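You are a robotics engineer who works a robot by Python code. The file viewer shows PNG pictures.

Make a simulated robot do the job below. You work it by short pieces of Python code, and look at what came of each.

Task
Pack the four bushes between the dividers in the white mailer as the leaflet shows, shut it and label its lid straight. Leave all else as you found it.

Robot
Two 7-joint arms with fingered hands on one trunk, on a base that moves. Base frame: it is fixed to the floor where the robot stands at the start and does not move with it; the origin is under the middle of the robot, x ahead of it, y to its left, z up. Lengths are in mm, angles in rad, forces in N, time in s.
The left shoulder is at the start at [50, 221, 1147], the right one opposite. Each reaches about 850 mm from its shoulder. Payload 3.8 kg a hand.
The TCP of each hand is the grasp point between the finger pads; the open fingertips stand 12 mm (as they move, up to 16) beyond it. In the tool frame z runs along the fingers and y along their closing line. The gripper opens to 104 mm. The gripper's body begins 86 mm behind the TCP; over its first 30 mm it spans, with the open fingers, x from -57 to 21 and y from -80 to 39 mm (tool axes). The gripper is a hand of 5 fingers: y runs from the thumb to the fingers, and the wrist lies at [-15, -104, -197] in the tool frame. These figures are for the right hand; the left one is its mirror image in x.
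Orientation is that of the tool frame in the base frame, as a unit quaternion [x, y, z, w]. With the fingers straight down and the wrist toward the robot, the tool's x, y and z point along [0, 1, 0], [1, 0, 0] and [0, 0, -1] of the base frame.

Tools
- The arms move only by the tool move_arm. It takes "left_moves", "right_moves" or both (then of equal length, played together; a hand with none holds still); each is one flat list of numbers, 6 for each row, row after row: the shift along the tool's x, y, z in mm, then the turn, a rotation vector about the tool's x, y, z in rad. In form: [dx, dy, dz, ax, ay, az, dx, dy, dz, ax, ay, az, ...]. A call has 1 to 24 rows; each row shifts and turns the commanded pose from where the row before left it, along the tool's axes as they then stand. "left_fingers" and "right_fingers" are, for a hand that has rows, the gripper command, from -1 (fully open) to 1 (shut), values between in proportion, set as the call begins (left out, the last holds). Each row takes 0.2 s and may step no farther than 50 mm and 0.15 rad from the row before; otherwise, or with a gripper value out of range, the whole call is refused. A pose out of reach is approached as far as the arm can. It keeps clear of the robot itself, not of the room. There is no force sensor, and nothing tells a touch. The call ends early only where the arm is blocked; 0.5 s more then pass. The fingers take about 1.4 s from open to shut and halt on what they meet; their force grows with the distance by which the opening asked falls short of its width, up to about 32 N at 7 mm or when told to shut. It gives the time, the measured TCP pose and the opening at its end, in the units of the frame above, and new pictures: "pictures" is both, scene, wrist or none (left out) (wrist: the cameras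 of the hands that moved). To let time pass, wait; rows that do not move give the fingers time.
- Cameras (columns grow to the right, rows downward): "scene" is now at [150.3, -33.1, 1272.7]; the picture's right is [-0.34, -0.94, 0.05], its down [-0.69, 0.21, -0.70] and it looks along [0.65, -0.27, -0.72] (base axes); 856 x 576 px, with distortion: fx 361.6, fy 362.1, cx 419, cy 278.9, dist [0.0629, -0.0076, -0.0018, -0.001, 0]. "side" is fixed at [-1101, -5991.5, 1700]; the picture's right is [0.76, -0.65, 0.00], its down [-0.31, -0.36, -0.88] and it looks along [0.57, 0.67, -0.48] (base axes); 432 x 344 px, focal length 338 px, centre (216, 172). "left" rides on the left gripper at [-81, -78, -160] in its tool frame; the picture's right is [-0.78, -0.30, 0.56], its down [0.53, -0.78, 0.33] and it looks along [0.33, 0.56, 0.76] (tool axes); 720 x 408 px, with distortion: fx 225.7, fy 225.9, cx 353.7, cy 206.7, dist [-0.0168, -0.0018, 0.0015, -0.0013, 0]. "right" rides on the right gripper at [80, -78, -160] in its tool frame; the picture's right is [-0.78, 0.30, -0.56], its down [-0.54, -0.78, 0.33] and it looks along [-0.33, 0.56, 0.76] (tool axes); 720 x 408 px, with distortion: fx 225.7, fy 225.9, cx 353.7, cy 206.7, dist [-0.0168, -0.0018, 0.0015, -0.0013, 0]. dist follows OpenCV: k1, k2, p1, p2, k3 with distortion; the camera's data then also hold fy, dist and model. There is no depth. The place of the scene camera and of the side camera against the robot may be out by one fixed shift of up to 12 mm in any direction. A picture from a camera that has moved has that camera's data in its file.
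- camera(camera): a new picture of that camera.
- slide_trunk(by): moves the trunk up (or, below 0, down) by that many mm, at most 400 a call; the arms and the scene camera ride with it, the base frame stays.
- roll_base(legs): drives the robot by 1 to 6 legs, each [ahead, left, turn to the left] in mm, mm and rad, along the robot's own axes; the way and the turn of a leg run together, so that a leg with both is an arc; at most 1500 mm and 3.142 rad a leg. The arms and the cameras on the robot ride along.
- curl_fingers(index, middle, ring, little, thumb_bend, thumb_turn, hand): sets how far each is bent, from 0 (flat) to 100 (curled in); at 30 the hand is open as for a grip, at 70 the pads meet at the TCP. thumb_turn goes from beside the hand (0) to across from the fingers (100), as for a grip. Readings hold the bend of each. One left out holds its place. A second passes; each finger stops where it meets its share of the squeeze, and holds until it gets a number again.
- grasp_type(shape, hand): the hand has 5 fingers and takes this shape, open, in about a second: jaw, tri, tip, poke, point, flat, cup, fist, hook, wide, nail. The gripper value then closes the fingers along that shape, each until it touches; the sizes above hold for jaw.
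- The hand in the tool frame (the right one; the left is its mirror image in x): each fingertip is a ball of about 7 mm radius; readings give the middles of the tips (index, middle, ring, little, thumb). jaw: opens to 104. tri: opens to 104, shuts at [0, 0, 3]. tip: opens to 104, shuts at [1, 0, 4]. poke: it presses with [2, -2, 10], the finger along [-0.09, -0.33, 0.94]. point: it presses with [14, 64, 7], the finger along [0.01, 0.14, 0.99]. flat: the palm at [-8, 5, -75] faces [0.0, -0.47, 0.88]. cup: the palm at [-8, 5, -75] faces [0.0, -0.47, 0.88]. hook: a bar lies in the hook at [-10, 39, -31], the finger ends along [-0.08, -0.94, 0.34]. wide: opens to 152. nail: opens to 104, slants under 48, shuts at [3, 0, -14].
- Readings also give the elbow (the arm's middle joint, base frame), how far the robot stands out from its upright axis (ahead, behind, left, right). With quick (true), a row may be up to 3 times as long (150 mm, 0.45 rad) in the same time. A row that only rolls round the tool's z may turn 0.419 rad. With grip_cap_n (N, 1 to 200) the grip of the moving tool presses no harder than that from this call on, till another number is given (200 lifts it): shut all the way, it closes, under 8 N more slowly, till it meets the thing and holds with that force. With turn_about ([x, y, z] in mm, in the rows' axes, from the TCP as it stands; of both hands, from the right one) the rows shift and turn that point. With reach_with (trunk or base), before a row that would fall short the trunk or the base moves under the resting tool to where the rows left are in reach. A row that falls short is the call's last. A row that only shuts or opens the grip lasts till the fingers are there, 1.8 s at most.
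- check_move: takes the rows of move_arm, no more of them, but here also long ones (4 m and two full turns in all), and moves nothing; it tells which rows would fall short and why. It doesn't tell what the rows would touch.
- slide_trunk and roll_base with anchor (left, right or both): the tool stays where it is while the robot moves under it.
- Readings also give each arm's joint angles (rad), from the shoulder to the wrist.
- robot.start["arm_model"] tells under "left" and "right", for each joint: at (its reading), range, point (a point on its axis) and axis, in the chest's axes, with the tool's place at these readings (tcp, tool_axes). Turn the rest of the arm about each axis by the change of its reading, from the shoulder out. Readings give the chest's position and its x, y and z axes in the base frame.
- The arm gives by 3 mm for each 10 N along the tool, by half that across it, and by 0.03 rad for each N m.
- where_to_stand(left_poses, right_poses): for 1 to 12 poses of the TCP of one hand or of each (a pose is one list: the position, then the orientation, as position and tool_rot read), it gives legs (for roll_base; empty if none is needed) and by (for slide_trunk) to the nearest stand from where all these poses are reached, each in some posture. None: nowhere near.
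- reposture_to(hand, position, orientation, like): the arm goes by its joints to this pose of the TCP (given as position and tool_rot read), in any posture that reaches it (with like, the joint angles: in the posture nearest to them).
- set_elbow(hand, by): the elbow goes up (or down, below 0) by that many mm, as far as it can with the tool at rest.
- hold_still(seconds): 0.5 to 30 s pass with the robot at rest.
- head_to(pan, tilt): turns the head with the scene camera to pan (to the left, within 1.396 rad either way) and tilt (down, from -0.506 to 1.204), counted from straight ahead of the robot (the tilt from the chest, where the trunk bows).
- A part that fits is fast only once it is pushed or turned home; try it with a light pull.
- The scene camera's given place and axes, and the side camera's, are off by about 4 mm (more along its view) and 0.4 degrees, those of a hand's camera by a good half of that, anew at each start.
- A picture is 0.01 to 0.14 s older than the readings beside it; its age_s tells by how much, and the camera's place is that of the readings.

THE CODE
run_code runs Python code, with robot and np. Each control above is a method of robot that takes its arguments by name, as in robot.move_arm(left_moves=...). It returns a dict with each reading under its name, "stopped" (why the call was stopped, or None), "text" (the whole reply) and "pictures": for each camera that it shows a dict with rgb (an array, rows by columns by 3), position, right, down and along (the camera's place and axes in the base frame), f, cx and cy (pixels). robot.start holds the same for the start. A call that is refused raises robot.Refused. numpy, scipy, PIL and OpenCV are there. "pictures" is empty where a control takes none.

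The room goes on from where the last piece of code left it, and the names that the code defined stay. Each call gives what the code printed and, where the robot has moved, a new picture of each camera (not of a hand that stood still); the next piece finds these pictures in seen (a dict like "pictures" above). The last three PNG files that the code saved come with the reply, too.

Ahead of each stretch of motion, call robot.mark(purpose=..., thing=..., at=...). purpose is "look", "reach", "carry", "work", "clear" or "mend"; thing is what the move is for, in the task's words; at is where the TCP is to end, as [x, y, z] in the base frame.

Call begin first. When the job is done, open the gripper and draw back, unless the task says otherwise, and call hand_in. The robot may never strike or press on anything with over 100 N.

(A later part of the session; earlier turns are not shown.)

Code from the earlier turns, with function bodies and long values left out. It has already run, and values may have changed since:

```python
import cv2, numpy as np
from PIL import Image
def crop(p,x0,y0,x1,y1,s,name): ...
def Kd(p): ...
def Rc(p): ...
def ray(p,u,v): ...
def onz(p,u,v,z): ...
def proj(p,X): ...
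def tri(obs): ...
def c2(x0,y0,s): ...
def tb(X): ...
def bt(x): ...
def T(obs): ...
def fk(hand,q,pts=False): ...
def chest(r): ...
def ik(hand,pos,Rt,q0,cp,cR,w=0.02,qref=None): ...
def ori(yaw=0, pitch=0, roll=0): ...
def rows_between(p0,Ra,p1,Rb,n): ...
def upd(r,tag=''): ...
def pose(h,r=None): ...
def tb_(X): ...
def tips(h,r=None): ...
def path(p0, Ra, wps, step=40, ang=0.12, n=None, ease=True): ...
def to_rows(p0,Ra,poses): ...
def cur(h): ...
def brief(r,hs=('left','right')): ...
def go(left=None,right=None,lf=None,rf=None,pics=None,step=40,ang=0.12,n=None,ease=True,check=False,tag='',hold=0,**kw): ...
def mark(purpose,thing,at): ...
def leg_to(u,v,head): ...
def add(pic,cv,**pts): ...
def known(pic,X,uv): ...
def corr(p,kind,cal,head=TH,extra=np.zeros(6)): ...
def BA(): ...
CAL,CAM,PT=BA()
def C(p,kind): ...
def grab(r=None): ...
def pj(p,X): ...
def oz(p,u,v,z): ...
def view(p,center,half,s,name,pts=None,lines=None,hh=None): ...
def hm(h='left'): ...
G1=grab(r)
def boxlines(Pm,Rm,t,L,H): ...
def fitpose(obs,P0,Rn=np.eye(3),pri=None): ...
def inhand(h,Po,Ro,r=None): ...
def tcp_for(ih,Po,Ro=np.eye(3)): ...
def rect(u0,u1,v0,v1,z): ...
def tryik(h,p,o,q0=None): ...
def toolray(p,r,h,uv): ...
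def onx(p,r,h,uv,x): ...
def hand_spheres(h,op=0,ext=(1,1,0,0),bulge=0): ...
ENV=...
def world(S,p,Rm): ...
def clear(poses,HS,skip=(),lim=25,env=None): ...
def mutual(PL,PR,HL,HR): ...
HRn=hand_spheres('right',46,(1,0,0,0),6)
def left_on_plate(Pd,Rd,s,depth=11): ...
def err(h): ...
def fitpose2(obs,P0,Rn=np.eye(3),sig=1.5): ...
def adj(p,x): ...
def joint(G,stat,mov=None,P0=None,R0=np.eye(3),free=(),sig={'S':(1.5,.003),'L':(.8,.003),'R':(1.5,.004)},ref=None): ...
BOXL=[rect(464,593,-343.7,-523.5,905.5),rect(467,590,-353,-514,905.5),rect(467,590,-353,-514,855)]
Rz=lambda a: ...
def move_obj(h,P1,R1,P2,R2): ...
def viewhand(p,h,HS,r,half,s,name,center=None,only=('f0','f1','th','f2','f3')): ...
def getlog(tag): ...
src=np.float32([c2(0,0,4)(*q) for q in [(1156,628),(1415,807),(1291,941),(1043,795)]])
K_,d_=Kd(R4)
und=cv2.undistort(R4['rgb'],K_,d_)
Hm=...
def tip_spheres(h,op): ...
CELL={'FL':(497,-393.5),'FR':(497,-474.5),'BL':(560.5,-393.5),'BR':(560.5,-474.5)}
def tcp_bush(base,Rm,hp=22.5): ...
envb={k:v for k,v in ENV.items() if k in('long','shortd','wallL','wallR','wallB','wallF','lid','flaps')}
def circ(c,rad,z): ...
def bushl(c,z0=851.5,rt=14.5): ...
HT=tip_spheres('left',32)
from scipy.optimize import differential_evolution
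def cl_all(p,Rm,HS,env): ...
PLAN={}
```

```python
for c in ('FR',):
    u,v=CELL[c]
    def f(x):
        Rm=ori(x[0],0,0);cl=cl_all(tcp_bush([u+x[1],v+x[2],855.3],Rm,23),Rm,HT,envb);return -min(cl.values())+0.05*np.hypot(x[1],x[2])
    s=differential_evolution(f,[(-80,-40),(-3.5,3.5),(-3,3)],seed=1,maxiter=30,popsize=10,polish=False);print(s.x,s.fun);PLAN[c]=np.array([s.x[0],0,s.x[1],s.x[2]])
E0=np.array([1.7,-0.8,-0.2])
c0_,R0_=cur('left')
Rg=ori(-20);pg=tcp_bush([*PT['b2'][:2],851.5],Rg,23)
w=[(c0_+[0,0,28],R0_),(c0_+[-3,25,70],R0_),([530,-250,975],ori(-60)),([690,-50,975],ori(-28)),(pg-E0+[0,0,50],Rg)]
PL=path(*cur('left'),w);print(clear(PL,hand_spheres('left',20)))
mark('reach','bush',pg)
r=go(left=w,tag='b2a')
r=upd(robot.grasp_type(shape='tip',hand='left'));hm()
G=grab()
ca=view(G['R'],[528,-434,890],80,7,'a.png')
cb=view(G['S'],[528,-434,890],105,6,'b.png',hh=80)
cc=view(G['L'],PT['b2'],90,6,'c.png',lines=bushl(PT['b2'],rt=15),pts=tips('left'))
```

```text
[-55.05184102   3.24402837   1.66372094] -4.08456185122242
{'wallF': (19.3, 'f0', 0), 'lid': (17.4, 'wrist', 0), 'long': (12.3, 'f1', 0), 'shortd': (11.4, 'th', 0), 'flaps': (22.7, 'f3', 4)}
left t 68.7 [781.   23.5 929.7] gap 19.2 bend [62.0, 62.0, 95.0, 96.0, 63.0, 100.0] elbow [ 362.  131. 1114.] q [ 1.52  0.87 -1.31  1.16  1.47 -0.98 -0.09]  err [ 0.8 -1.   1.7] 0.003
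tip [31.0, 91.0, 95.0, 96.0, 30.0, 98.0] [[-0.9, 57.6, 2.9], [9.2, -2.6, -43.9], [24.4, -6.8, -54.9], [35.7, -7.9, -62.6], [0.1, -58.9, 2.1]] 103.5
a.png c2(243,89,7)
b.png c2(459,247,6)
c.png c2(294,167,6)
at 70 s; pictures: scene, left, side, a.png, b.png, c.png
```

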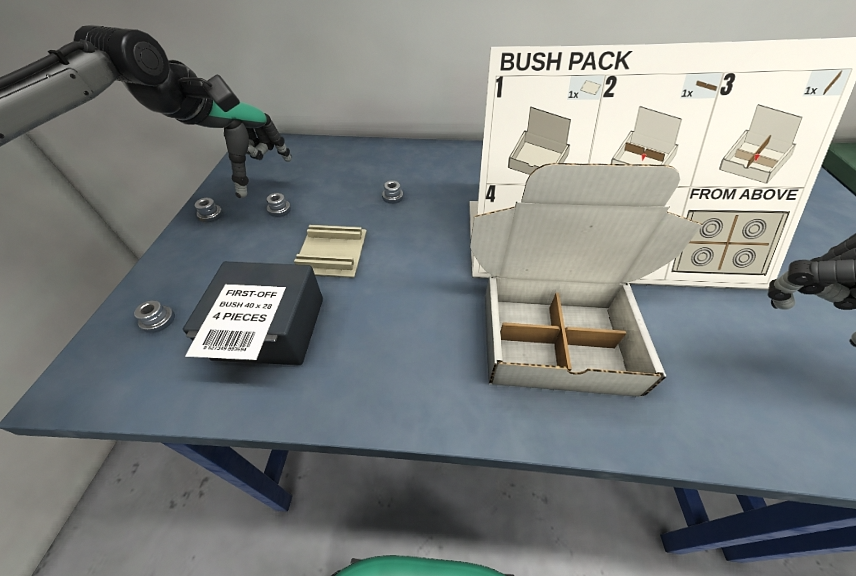

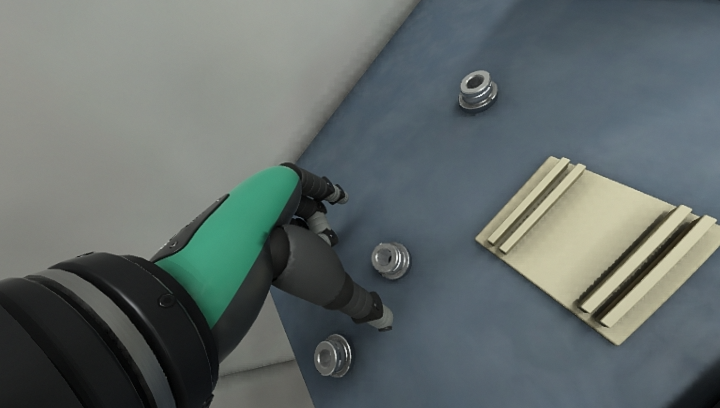

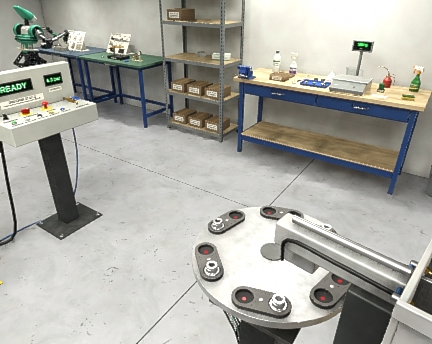

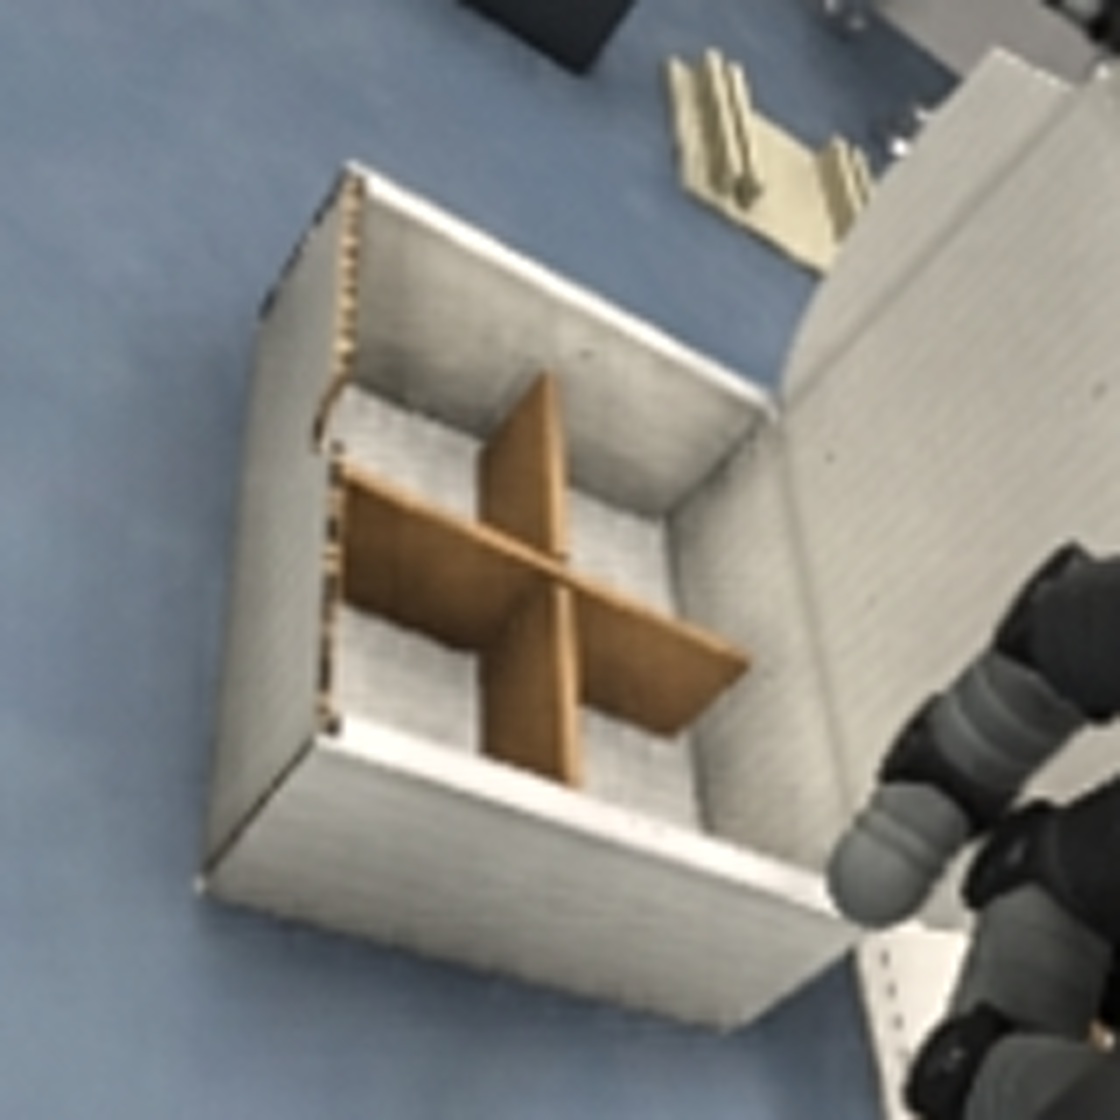

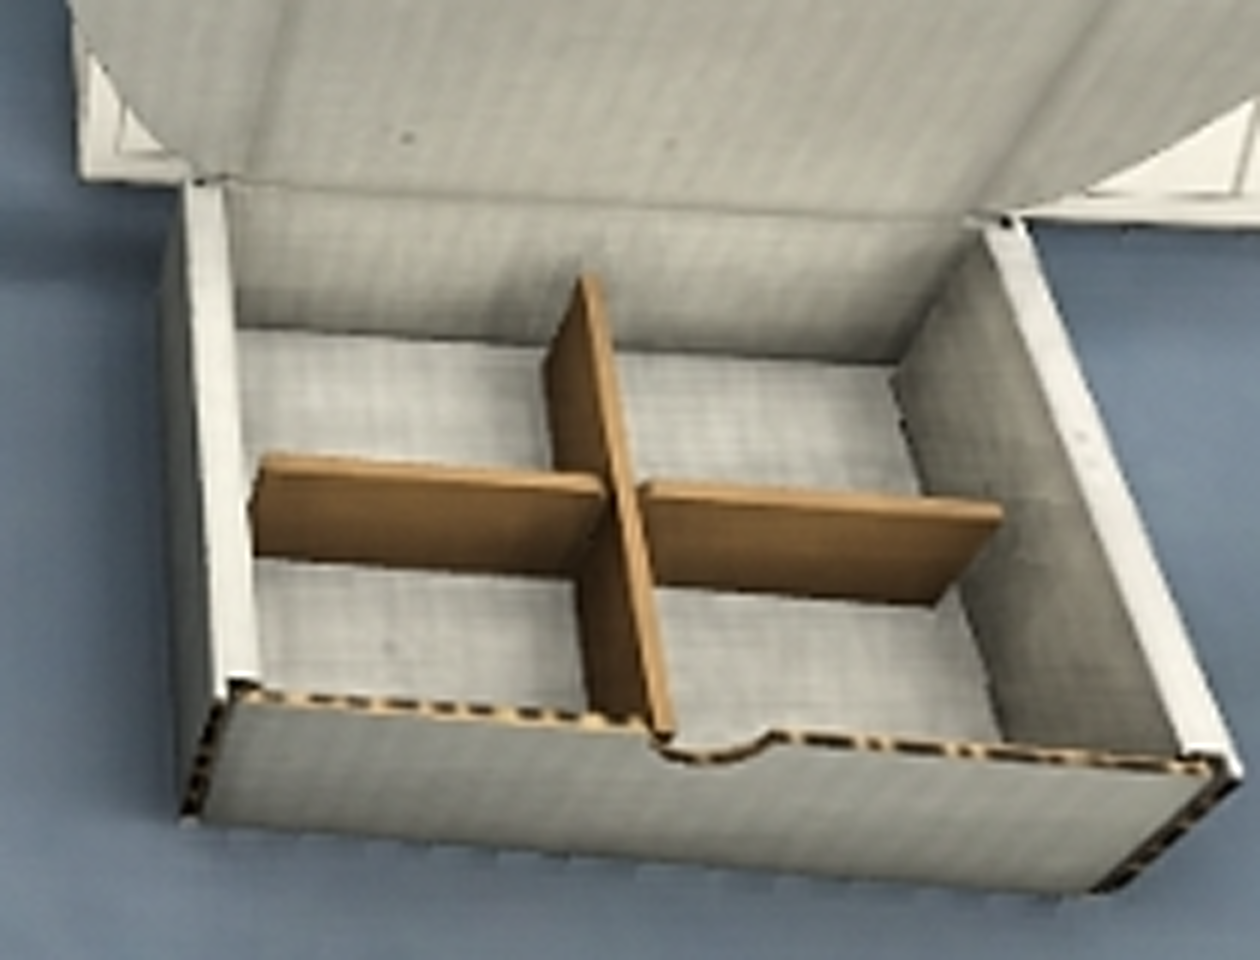

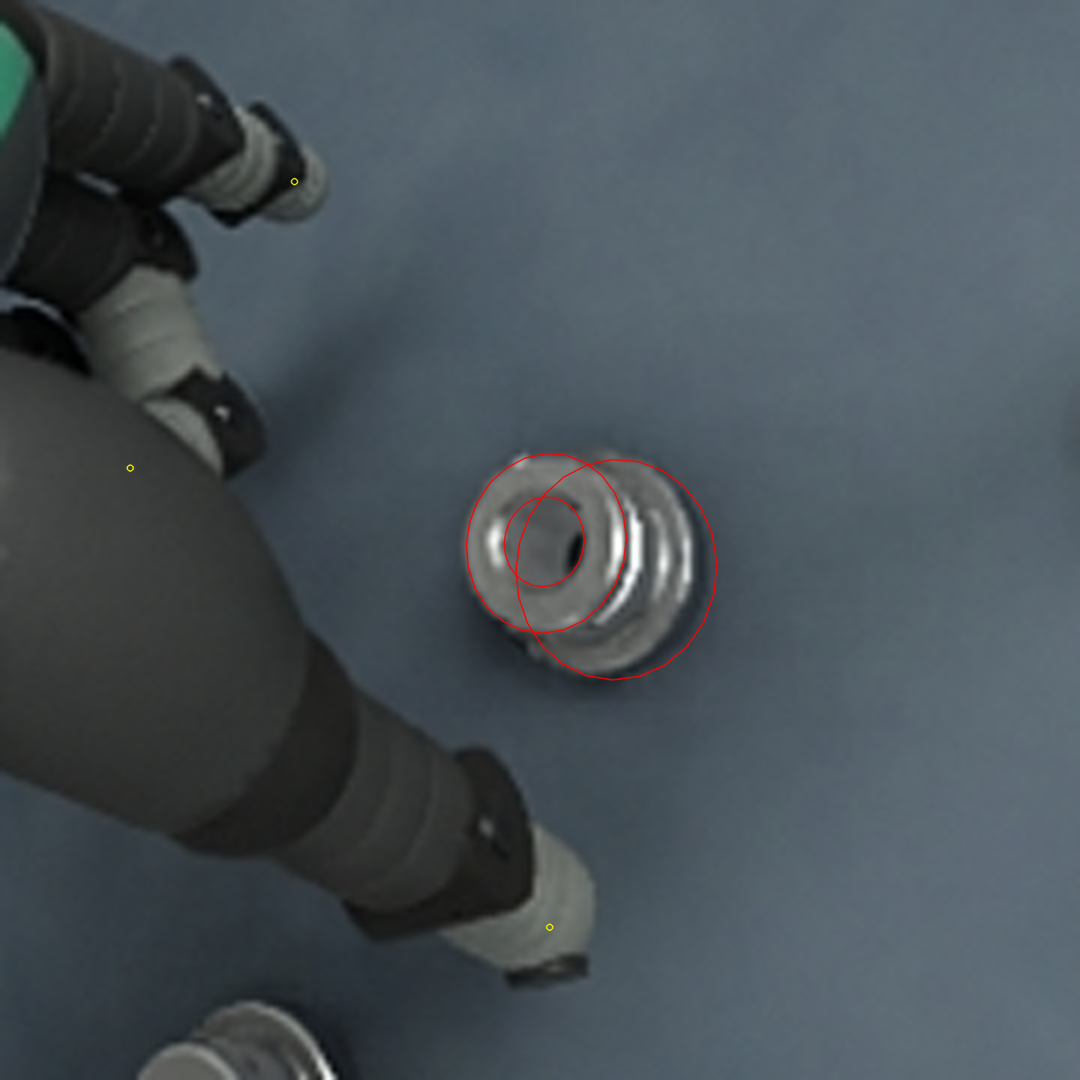

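```python
def fv(op): return 1-2*op/104.
r=go(left=[(pg-np.array([1.0,-0.8,1.0]),Rg)],lf=fv(46),step=12,tag='b2b');print(tips('left')[[0,4]].round(1))
r=go(left=[cur('left')],lf=1,grip_cap_n=12,tag='b2c',pics='wrist');hm();print(tips('left')[[0,4]].round(1))
Ga=grab(r);IHb=inhand('left',np.array([*PT['b2'][:2],851.5]),np.eye(3))
view(Ga['L'],PT['b2'],60,8,'a.png',lines=bushl(PT['b2'],rt=15),pts=tips('left'))
c0_,R0_=cur('left');mark('carry','bush',[500,-473,881])
r=go(left=[(c0_+[0,0,35],R0_)],step=14,tag='b2d',pics='both');hm()
G=grab(r);p,Rm=pose('left');Pb=p+Rm@IHb[0]
view(G['L'],Pb+[0,0,28],60,8,'b.png',lines=bushl(Pb,Pb[2],15),pts=tips('left'))
view(G['S'],Pb+[0,0,28],50,10,'c.png',lines=bushl(Pb,Pb[2],15),pts=tips('left'))
```

```text
left t 72.0 [781.6  24.6 878. ] gap 45.7 bend [52.0, 93.0, 95.0, 96.0, 53.0, 100.0] elbow [ 365.  132. 1098.] q [ 1.44  0.85 -1.34  1.12  1.47 -0.87 -0.12]  err [0.6 0.1 1.2] 0.004
[[809.3  14.9 873.5]
 [752.5  35.6 874.6]]
left t 73.8 [781.5  24.5 877.9] gap 26.4 bend [60.0, 96.0, 98.0, 99.0, 61.0, 100.0] elbow [ 365.  132. 1098.] q [ 1.44  0.85 -1.34  1.12  1.47 -0.87 -0.12]  err [0.6 0.1 1.1] 0.004
tip [60.0, 96.0, 98.0, 99.0, 61.0, 100.0] [[-1.2, 19.5, 4.1], [9.2, -3.2, -51.9], [25.2, -7.5, -60.5], [35.5, -8.2, -66.5], [-0.5, -19.1, 3.0]] 26.4
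[[799.5  16.8 873.8]
 [763.4  30.5 874.9]]
a.png c2(296,187,8)
left t 75.1 [782.5  24.8 912.6] gap 25.1 bend [60.0, 100.0, 100.0, 100.0, 61.0, 100.0] elbow [ 363.  129. 1109.] q [ 1.49  0.86 -1.32  1.15  1.46 -0.94 -0.1 ]  err [1.6 0.3 0.8] 0.004
tip [60.0, 100.0, 100.0, 100.0, 61.0, 100.0] [[-1.2, 19.5, 4.1], [8.8, -3.0, -59.4], [25.3, -4.8, -66.6], [37.4, -5.9, -71.0], [-0.5, -19.1, 3.0]] 25.1
b.png c2(297,185,8)
c.png c2(220,131,10)
at 75 s; pictures: scene, left, side, a.png, b.png, c.png
```

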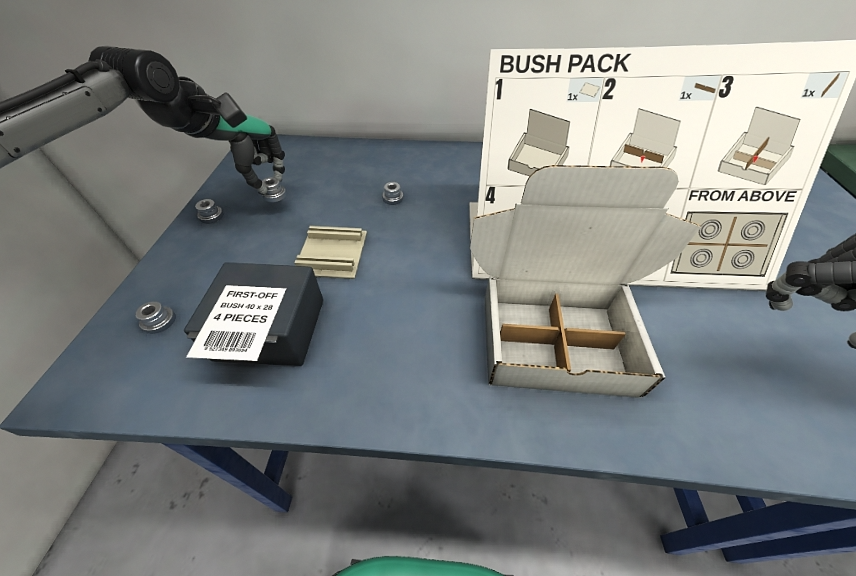

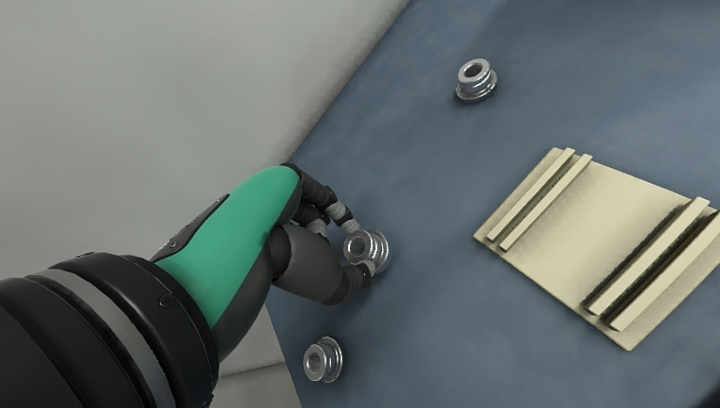

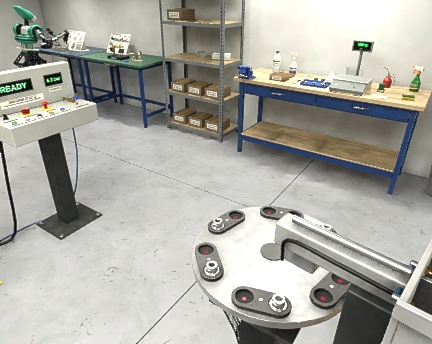

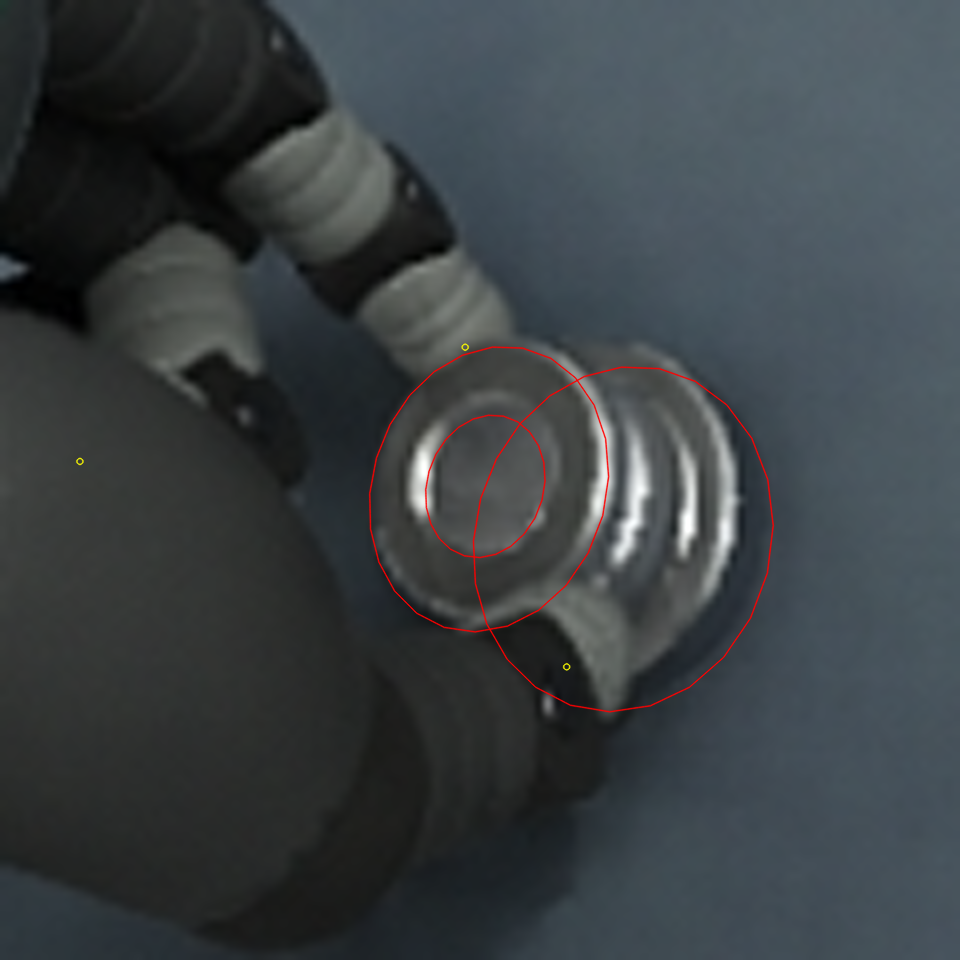

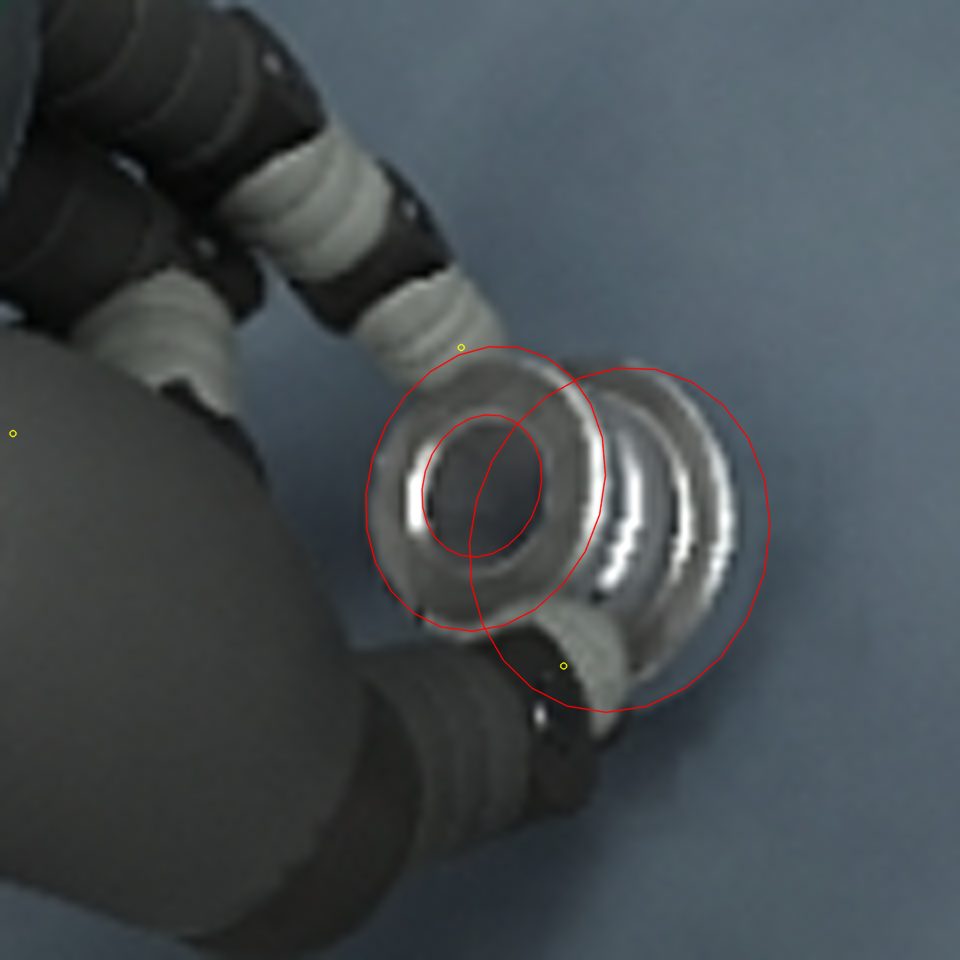

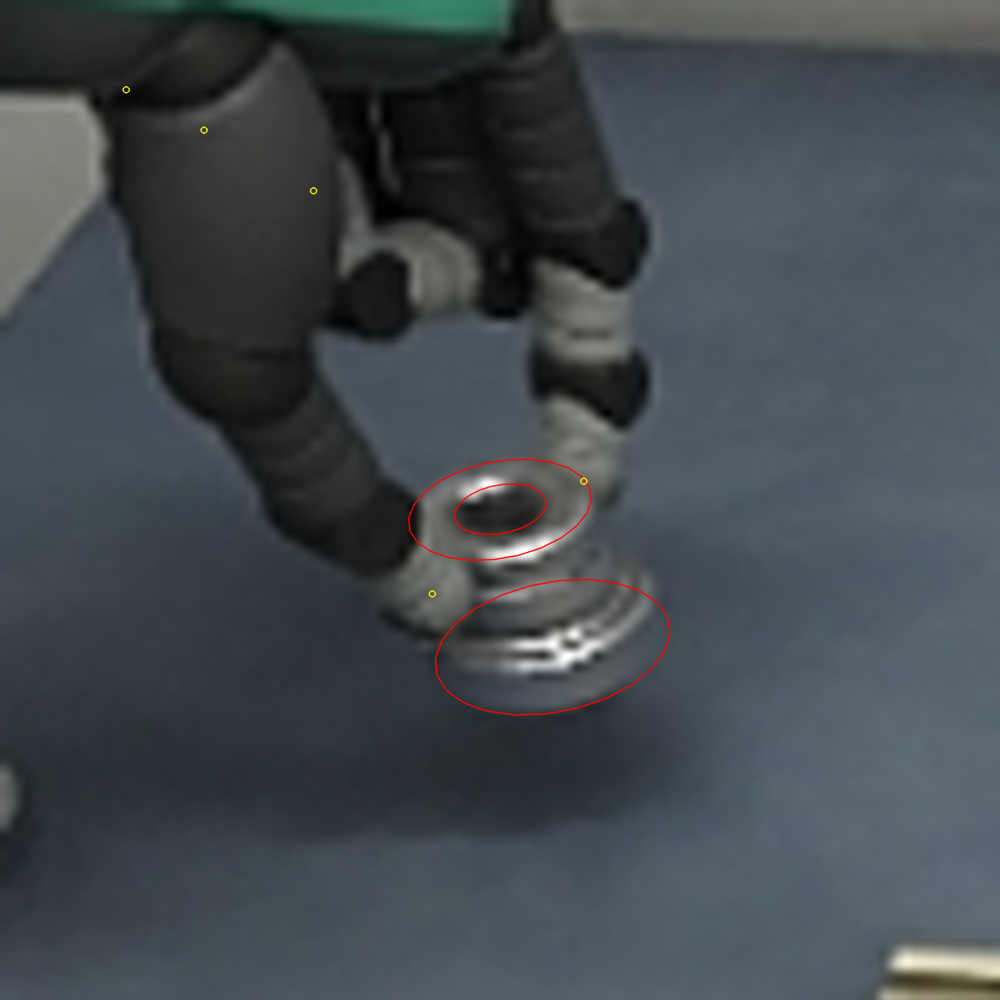

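```python
def place_pose(cell,ih,z=854.7):
    x=PLAN[cell];u,v=CELL[cell]
    Rm=ori(x[0],0,x[1]);return np.array([u+x[2],v+x[3],z])-Rm@ih,Rm
def bush_spheres(ih,Rm):
    up=Rm.T@np.array([0,0,1.]);e1=np.cross(up,[0,1,0]);e1/=np.linalg.norm(e1);e2=np.cross(up,e1)
    return np.array([np.r_[ih+up*3+17*(np.cos(t)*e1+np.sin(t)*e2),3] for t in np.linspace(0,6.28,12)]),['bush']*12
ihb=IHb[0]+np.array([0,-0.7,0]);print(ihb)
pp_,Rp=place_pose('FR',ihb);print(pp_)
w=[([745,-45,950],ori(-24)),([620,-190,960],ori(-38)),([510,-330,958],ori(-52)),(pp_-E0+[0,35,68],Rp),(pp_-E0+[0,0,40],Rp)]
PL=path(*cur('left'),w,step=30);print(len(PL),clear(PL,tip_spheres('left',26)),clear(PL,bush_spheres(ihb,Rp)),mutual(PL,[pose('right')]*len(PL),HT,HRn))
r=go(left=w,step=30,tag='b2e',pics='both');hm()
def boxview(G,extra=[]):
    p,Rm=pose('left')
    L_=BOXL[1:2]+boxlines(np.array([528.8,-433.8,854.5]),np.eye(3),3.5,147,36)[:1]+boxlines(np.array([529,-433.8,854.5]),Rz(-90),3.5,113,36)[:1]+extra
    a=view(G['R'],[528,-434,900],80,6,'a.png',lines=L_)
    b=view(G['S'],[528,-434,900],105,5,'b.png',hh=80,lines=L_)
    c=view(G['L'],p+[0,0,-25],130,4,'c.png',hh=120,lines=L_)
    return a,b,c
G=grab(r);p,Rm=pose('left');Pb=p+Rm@ihb;print(Pb)
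ca,cb,cc=boxview(G,bushl(Pb,Pb[2],15))
```

```text
[-0.71175659 -0.09116817 26.3998452 ]
[ 500.8796587  -472.50328782  881.0998452 ]
22 {'flaps': (20.2, 'f3', 14), 'lid': (24.2, 'palm', 16), 'wallF': (16.9, 'th', 21), 'wallR': (20.9, 'f0', 21)} {'wallF': (12.1, 'bush', 21), 'long': (10.6, 'bush', 21), 'shortd': (17.5, 'bush', 20), 'wallR': (21.8, 'bush', 21)} (72.0, 'f0', 'f0', 21)
left t 80.2 [ 500.5 -473.8  921.5] gap 25.0 bend [60.0, 100.0, 100.0, 100.0, 61.0, 100.0] elbow [ 445.  -52. 1100.] q [ 1.54  0.17 -1.51  1.82  1.   -1.14  0.75]  err [ 1.3 -2.1  0.2] 0.004
tip [60.0, 100.0, 100.0, 100.0, 61.0, 100.0] [[-1.2, 19.5, 4.1], [8.8, -3.0, -59.4], [25.3, -4.8, -66.6], [37.4, -5.9, -71.0], [-0.5, -18.7, 3.1]] 25.0
[ 499.81845205 -474.25353266  895.10267676]
a.png c2(246,86,6)
b.png c2(461,244,5)
c.png c2(243,132,4)
at 80 s; pictures: scene, left, side, a.png, b.png, c.png
```

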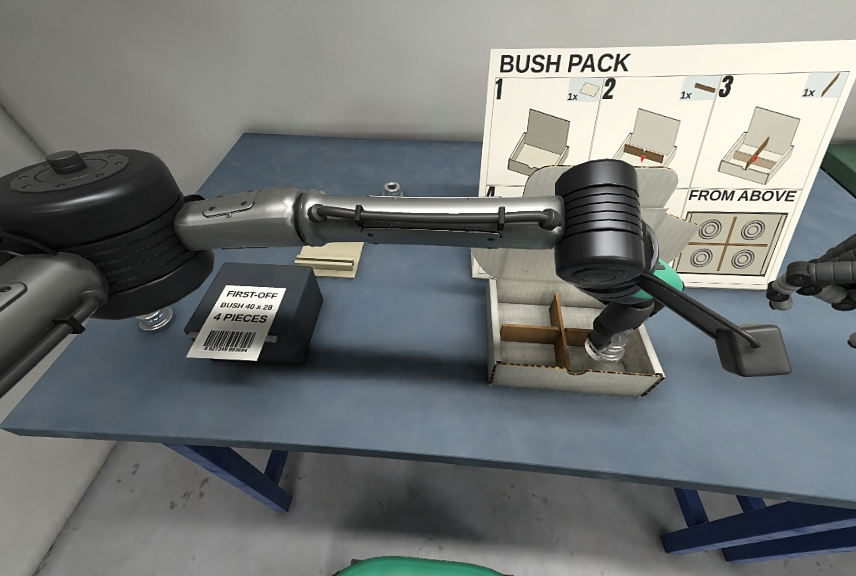

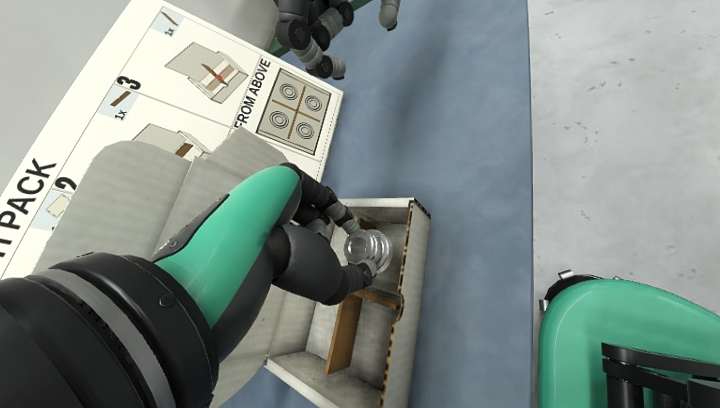

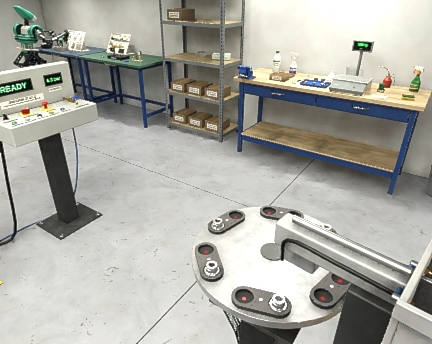

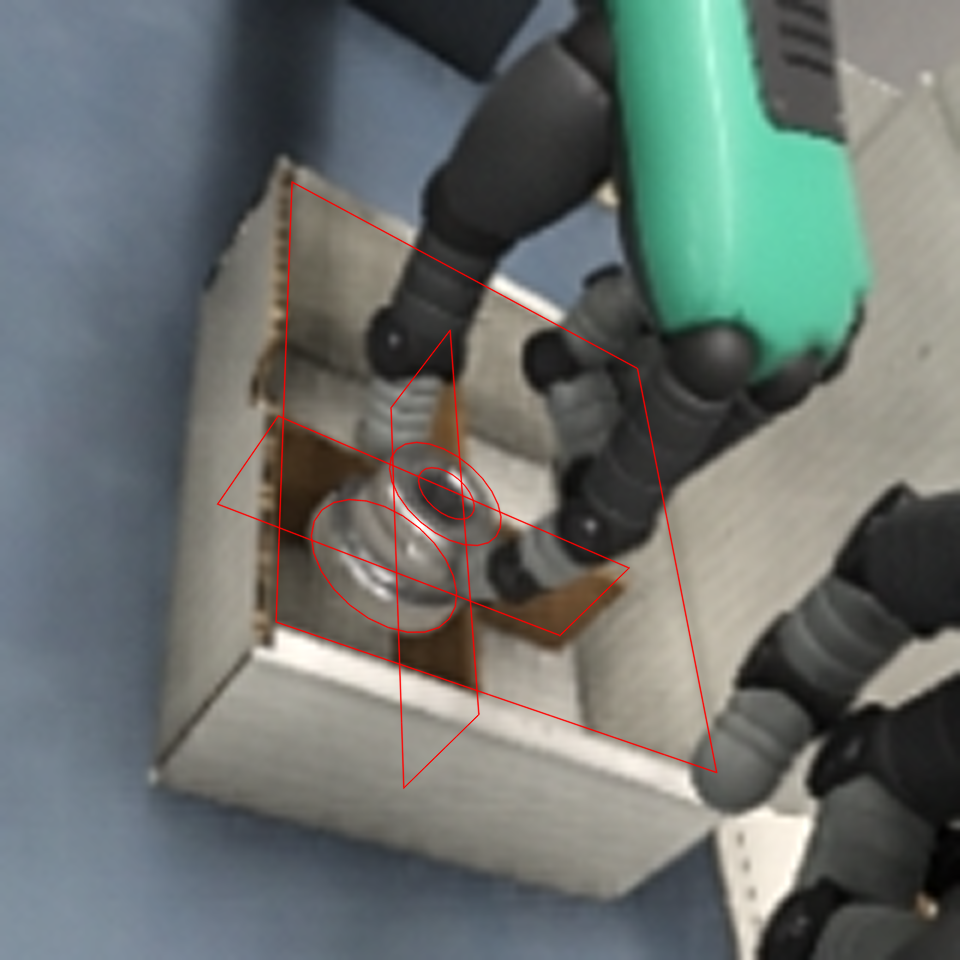

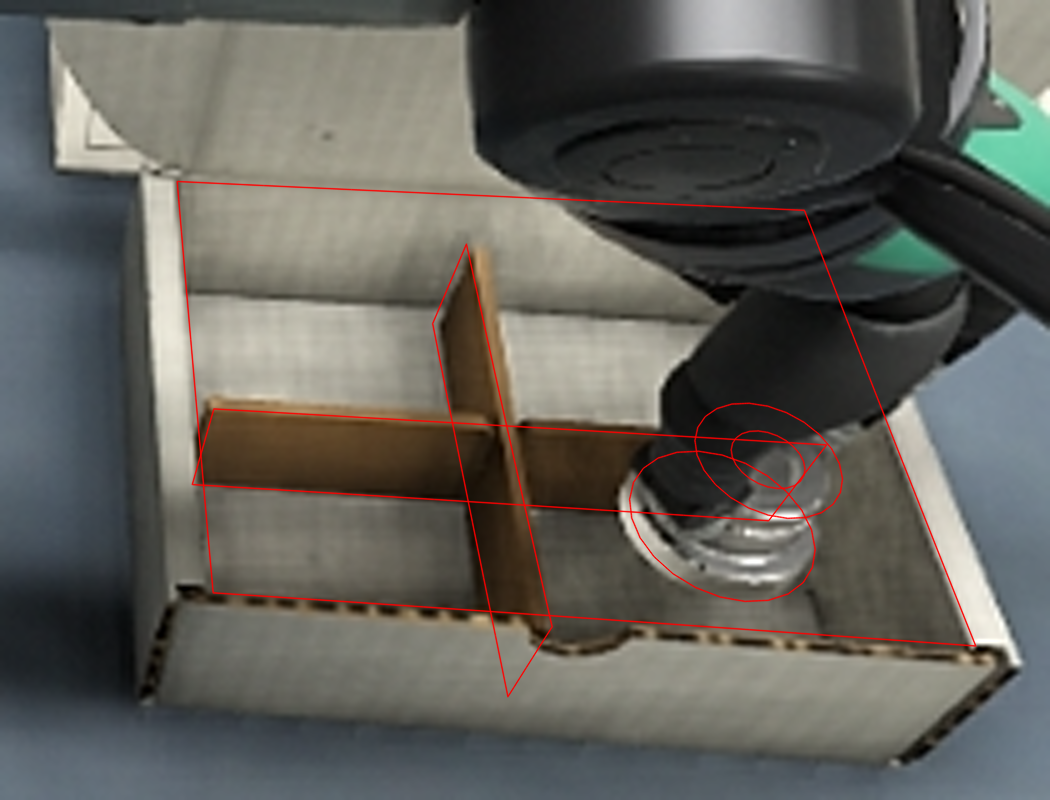

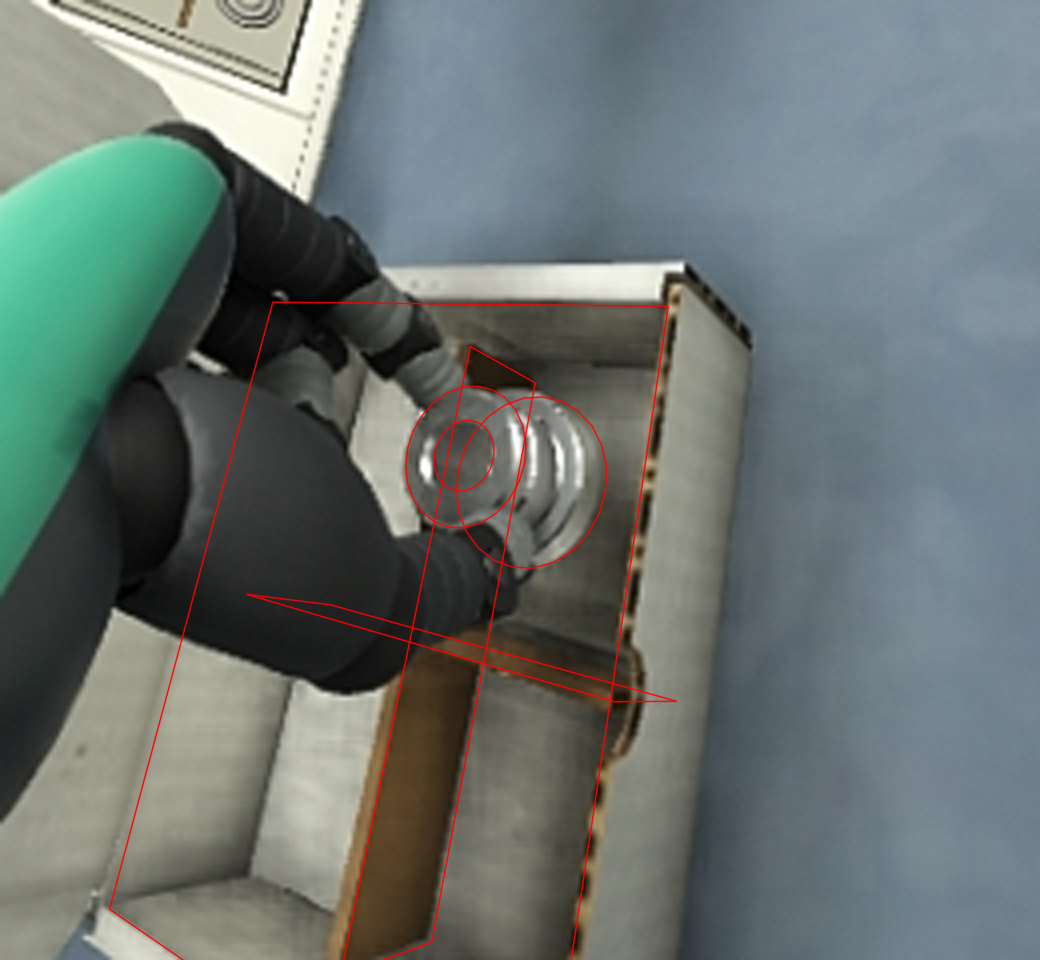

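```python
c0_,R0_=cur('left')
r=go(left=[(c0_+[-0.3,0.7,-40.3],R0_)],step=12,tag='b2f')
mark('clear','bush',c0_)
r=go(left=[cur('left')],lf=fv(34),tag='b2g',pics='both');hm()
G=grab(r);p,Rm=pose('left');Pb=p+Rm@ihb;print(Pb)
ca,cb,cc=boxview(G,bushl(Pb,Pb[2],15))
```

```text
left t 81.8 [ 501.3 -471.6  880.4] gap 25.0 bend [60.0, 100.0, 100.0, 100.0, 61.0, 100.0] elbow [ 443.  -48. 1089.] q [ 1.5   0.18 -1.58  1.8   0.91 -1.08  0.78]  err [ 2.5 -0.6 -0.6] 0.006
left t 83.1 [ 501.8 -471.9  880.7] gap 34.0 bend [57.0, 95.0, 98.0, 99.0, 57.0, 100.0] elbow [ 443.  -49. 1085.] q [ 1.5   0.18 -1.58  1.8   0.92 -1.08  0.78]  err [ 2.9 -0.9 -0.3] 0.006
tip [57.0, 95.0, 98.0, 99.0, 57.0, 100.0] [[-0.9, 23.6, 3.6], [8.1, -4.7, -49.8], [24.8, -5.8, -58.9], [37.5, -7.1, -65.4], [-0.3, -25.5, 3.0]] 34.0
[ 501.29735806 -472.24491769  854.29703974]
a.png c2(246,86,6)
b.png c2(461,243,5)
c.png c2(242,133,4)
at 83 s; pictures: scene, left, side, a.png, b.png, c.png
```

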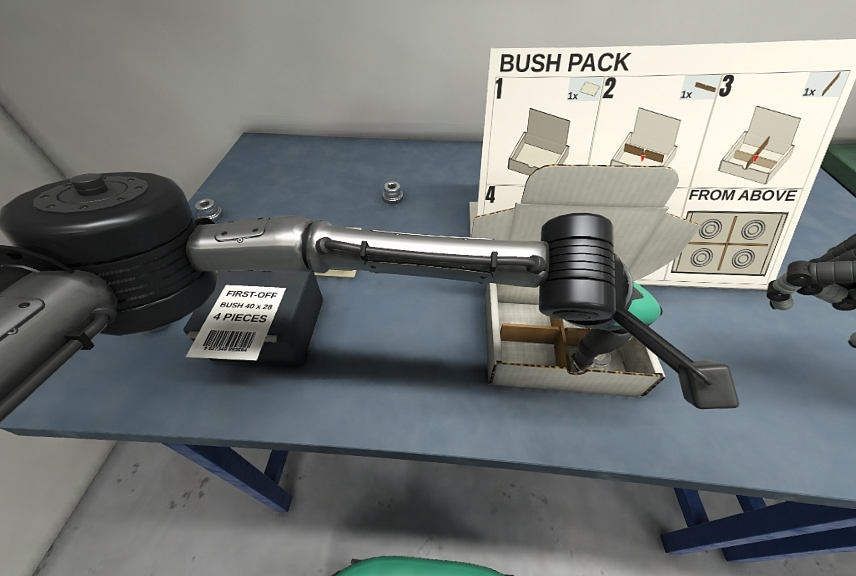

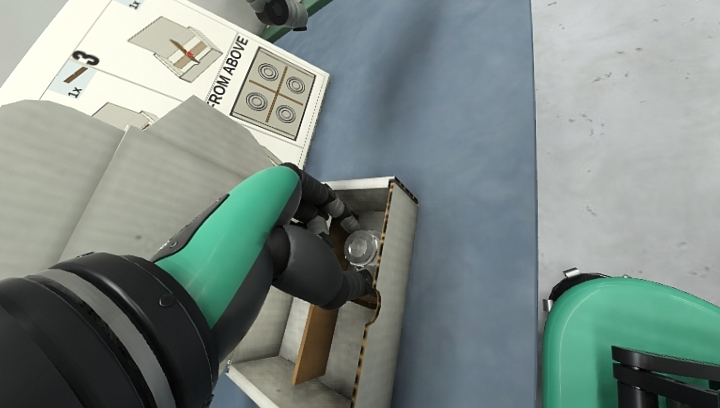

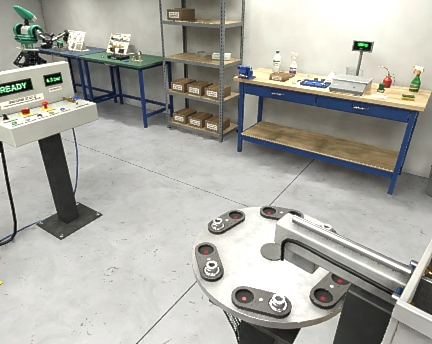

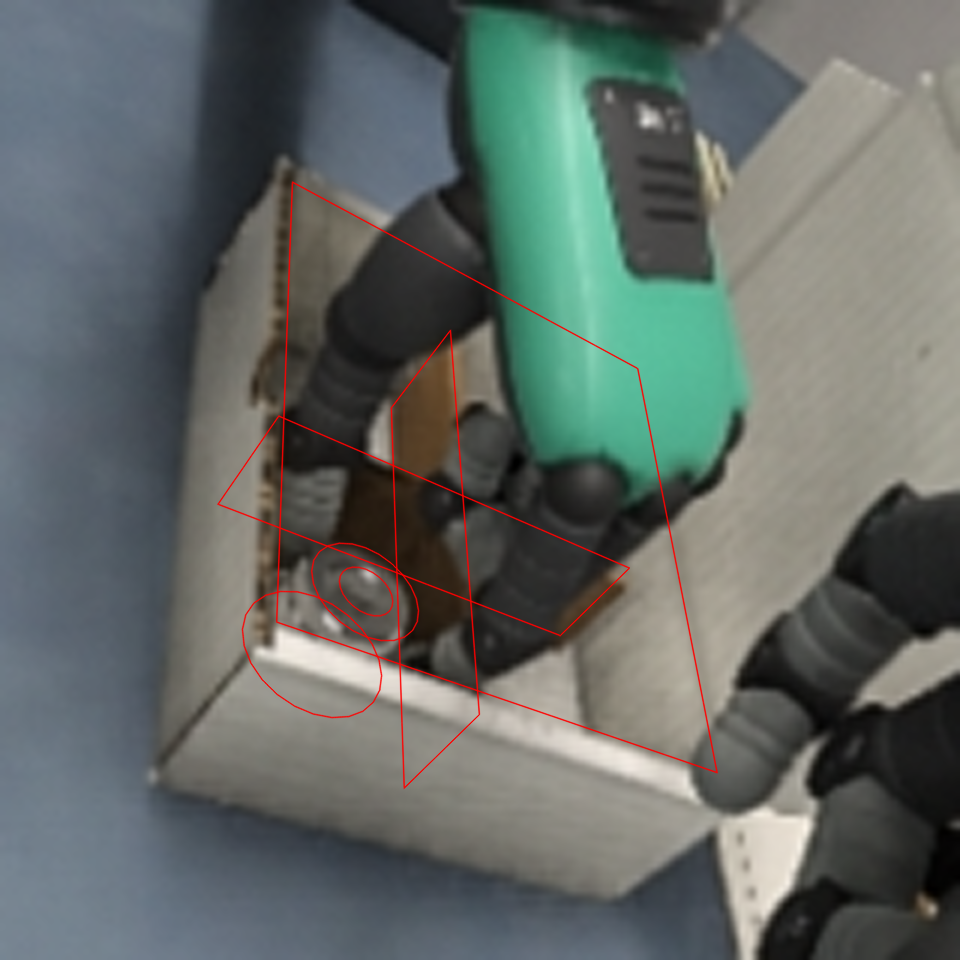

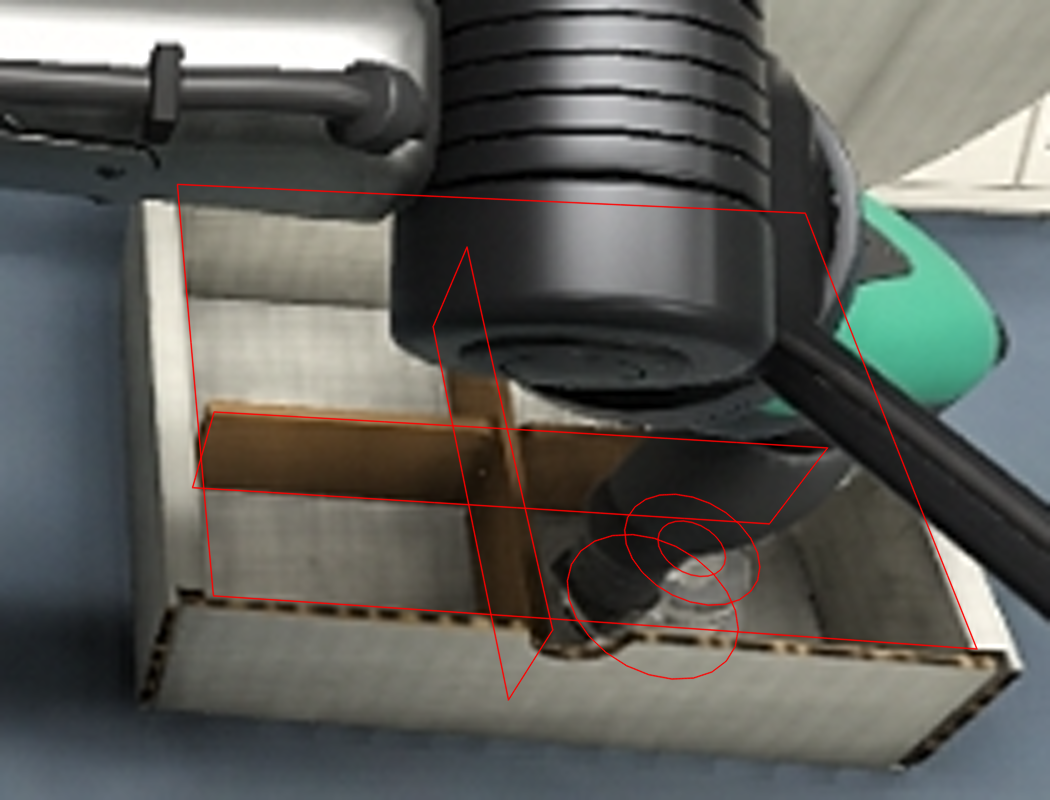

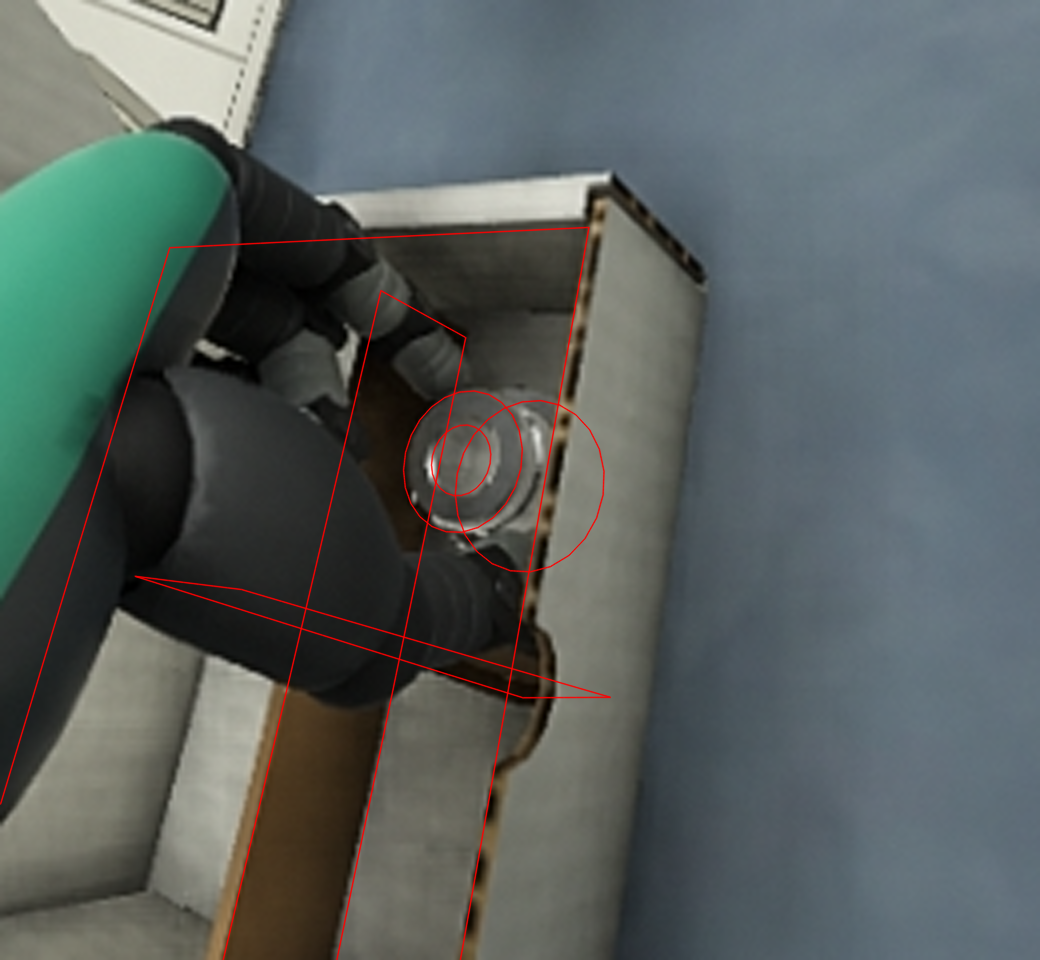

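```python
def hover_bush(b,Rg,w,tag):
    pg=tcp_bush([*PT[b][:2],851.5],Rg,23)
    w=w+[(pg-E0+[0,0,42],Rg)]
    PL=path(*cur('left'),w);cl=clear(PL,tip_spheres('left',34));print(len(PL),cl)
    assert all(x[0]>-3.5 if x[2]<2 else x[0]>3 for x in cl.values())
    mark('reach','bush',pg)
    r=go(left=w,tag=tag,pics='both');G=grab(r)
    cc=view(G['L'],PT[b],60,8,'c.png',lines=bushl(PT[b],rt=15),pts=tips('left'))
    view(G['S'],[528,-434,890],105,6,'b.png',hh=80)
    return pg,G,cc
c0_,R0_=cur('left');Rg=ori(-30)
pg,G,cc=hover_bush('b3',Rg,[(c0_+[0,0,26],R0_),(c0_+[0,22,68],R0_),([510,-230,975],ori(-46)),([525,10,975],ori(-34)),([529,95,950],Rg)],'b3a')
```

```text
18 {'wallF': (8.5, 'th', 0), 'wallR': (11.9, 'f0', 0), 'long': (11.3, 'f0', 0), 'shortd': (11.4, 'th', 0)}
left t 87.3 [529.5 108.  920.3] gap 33.9 bend [56.0, 93.0, 95.0, 96.0, 57.0, 100.0] elbow [ 122.  221. 1159.] q [ 1.42  1.79 -1.41  2.02  1.81 -0.82 -0.4 ]  err [ 0.6 -2.   0.3] 0.006
c.png c2(320,196,8)
b.png c2(459,248,6)
at 87 s; pictures: scene, left, side, c.png, b.png
```

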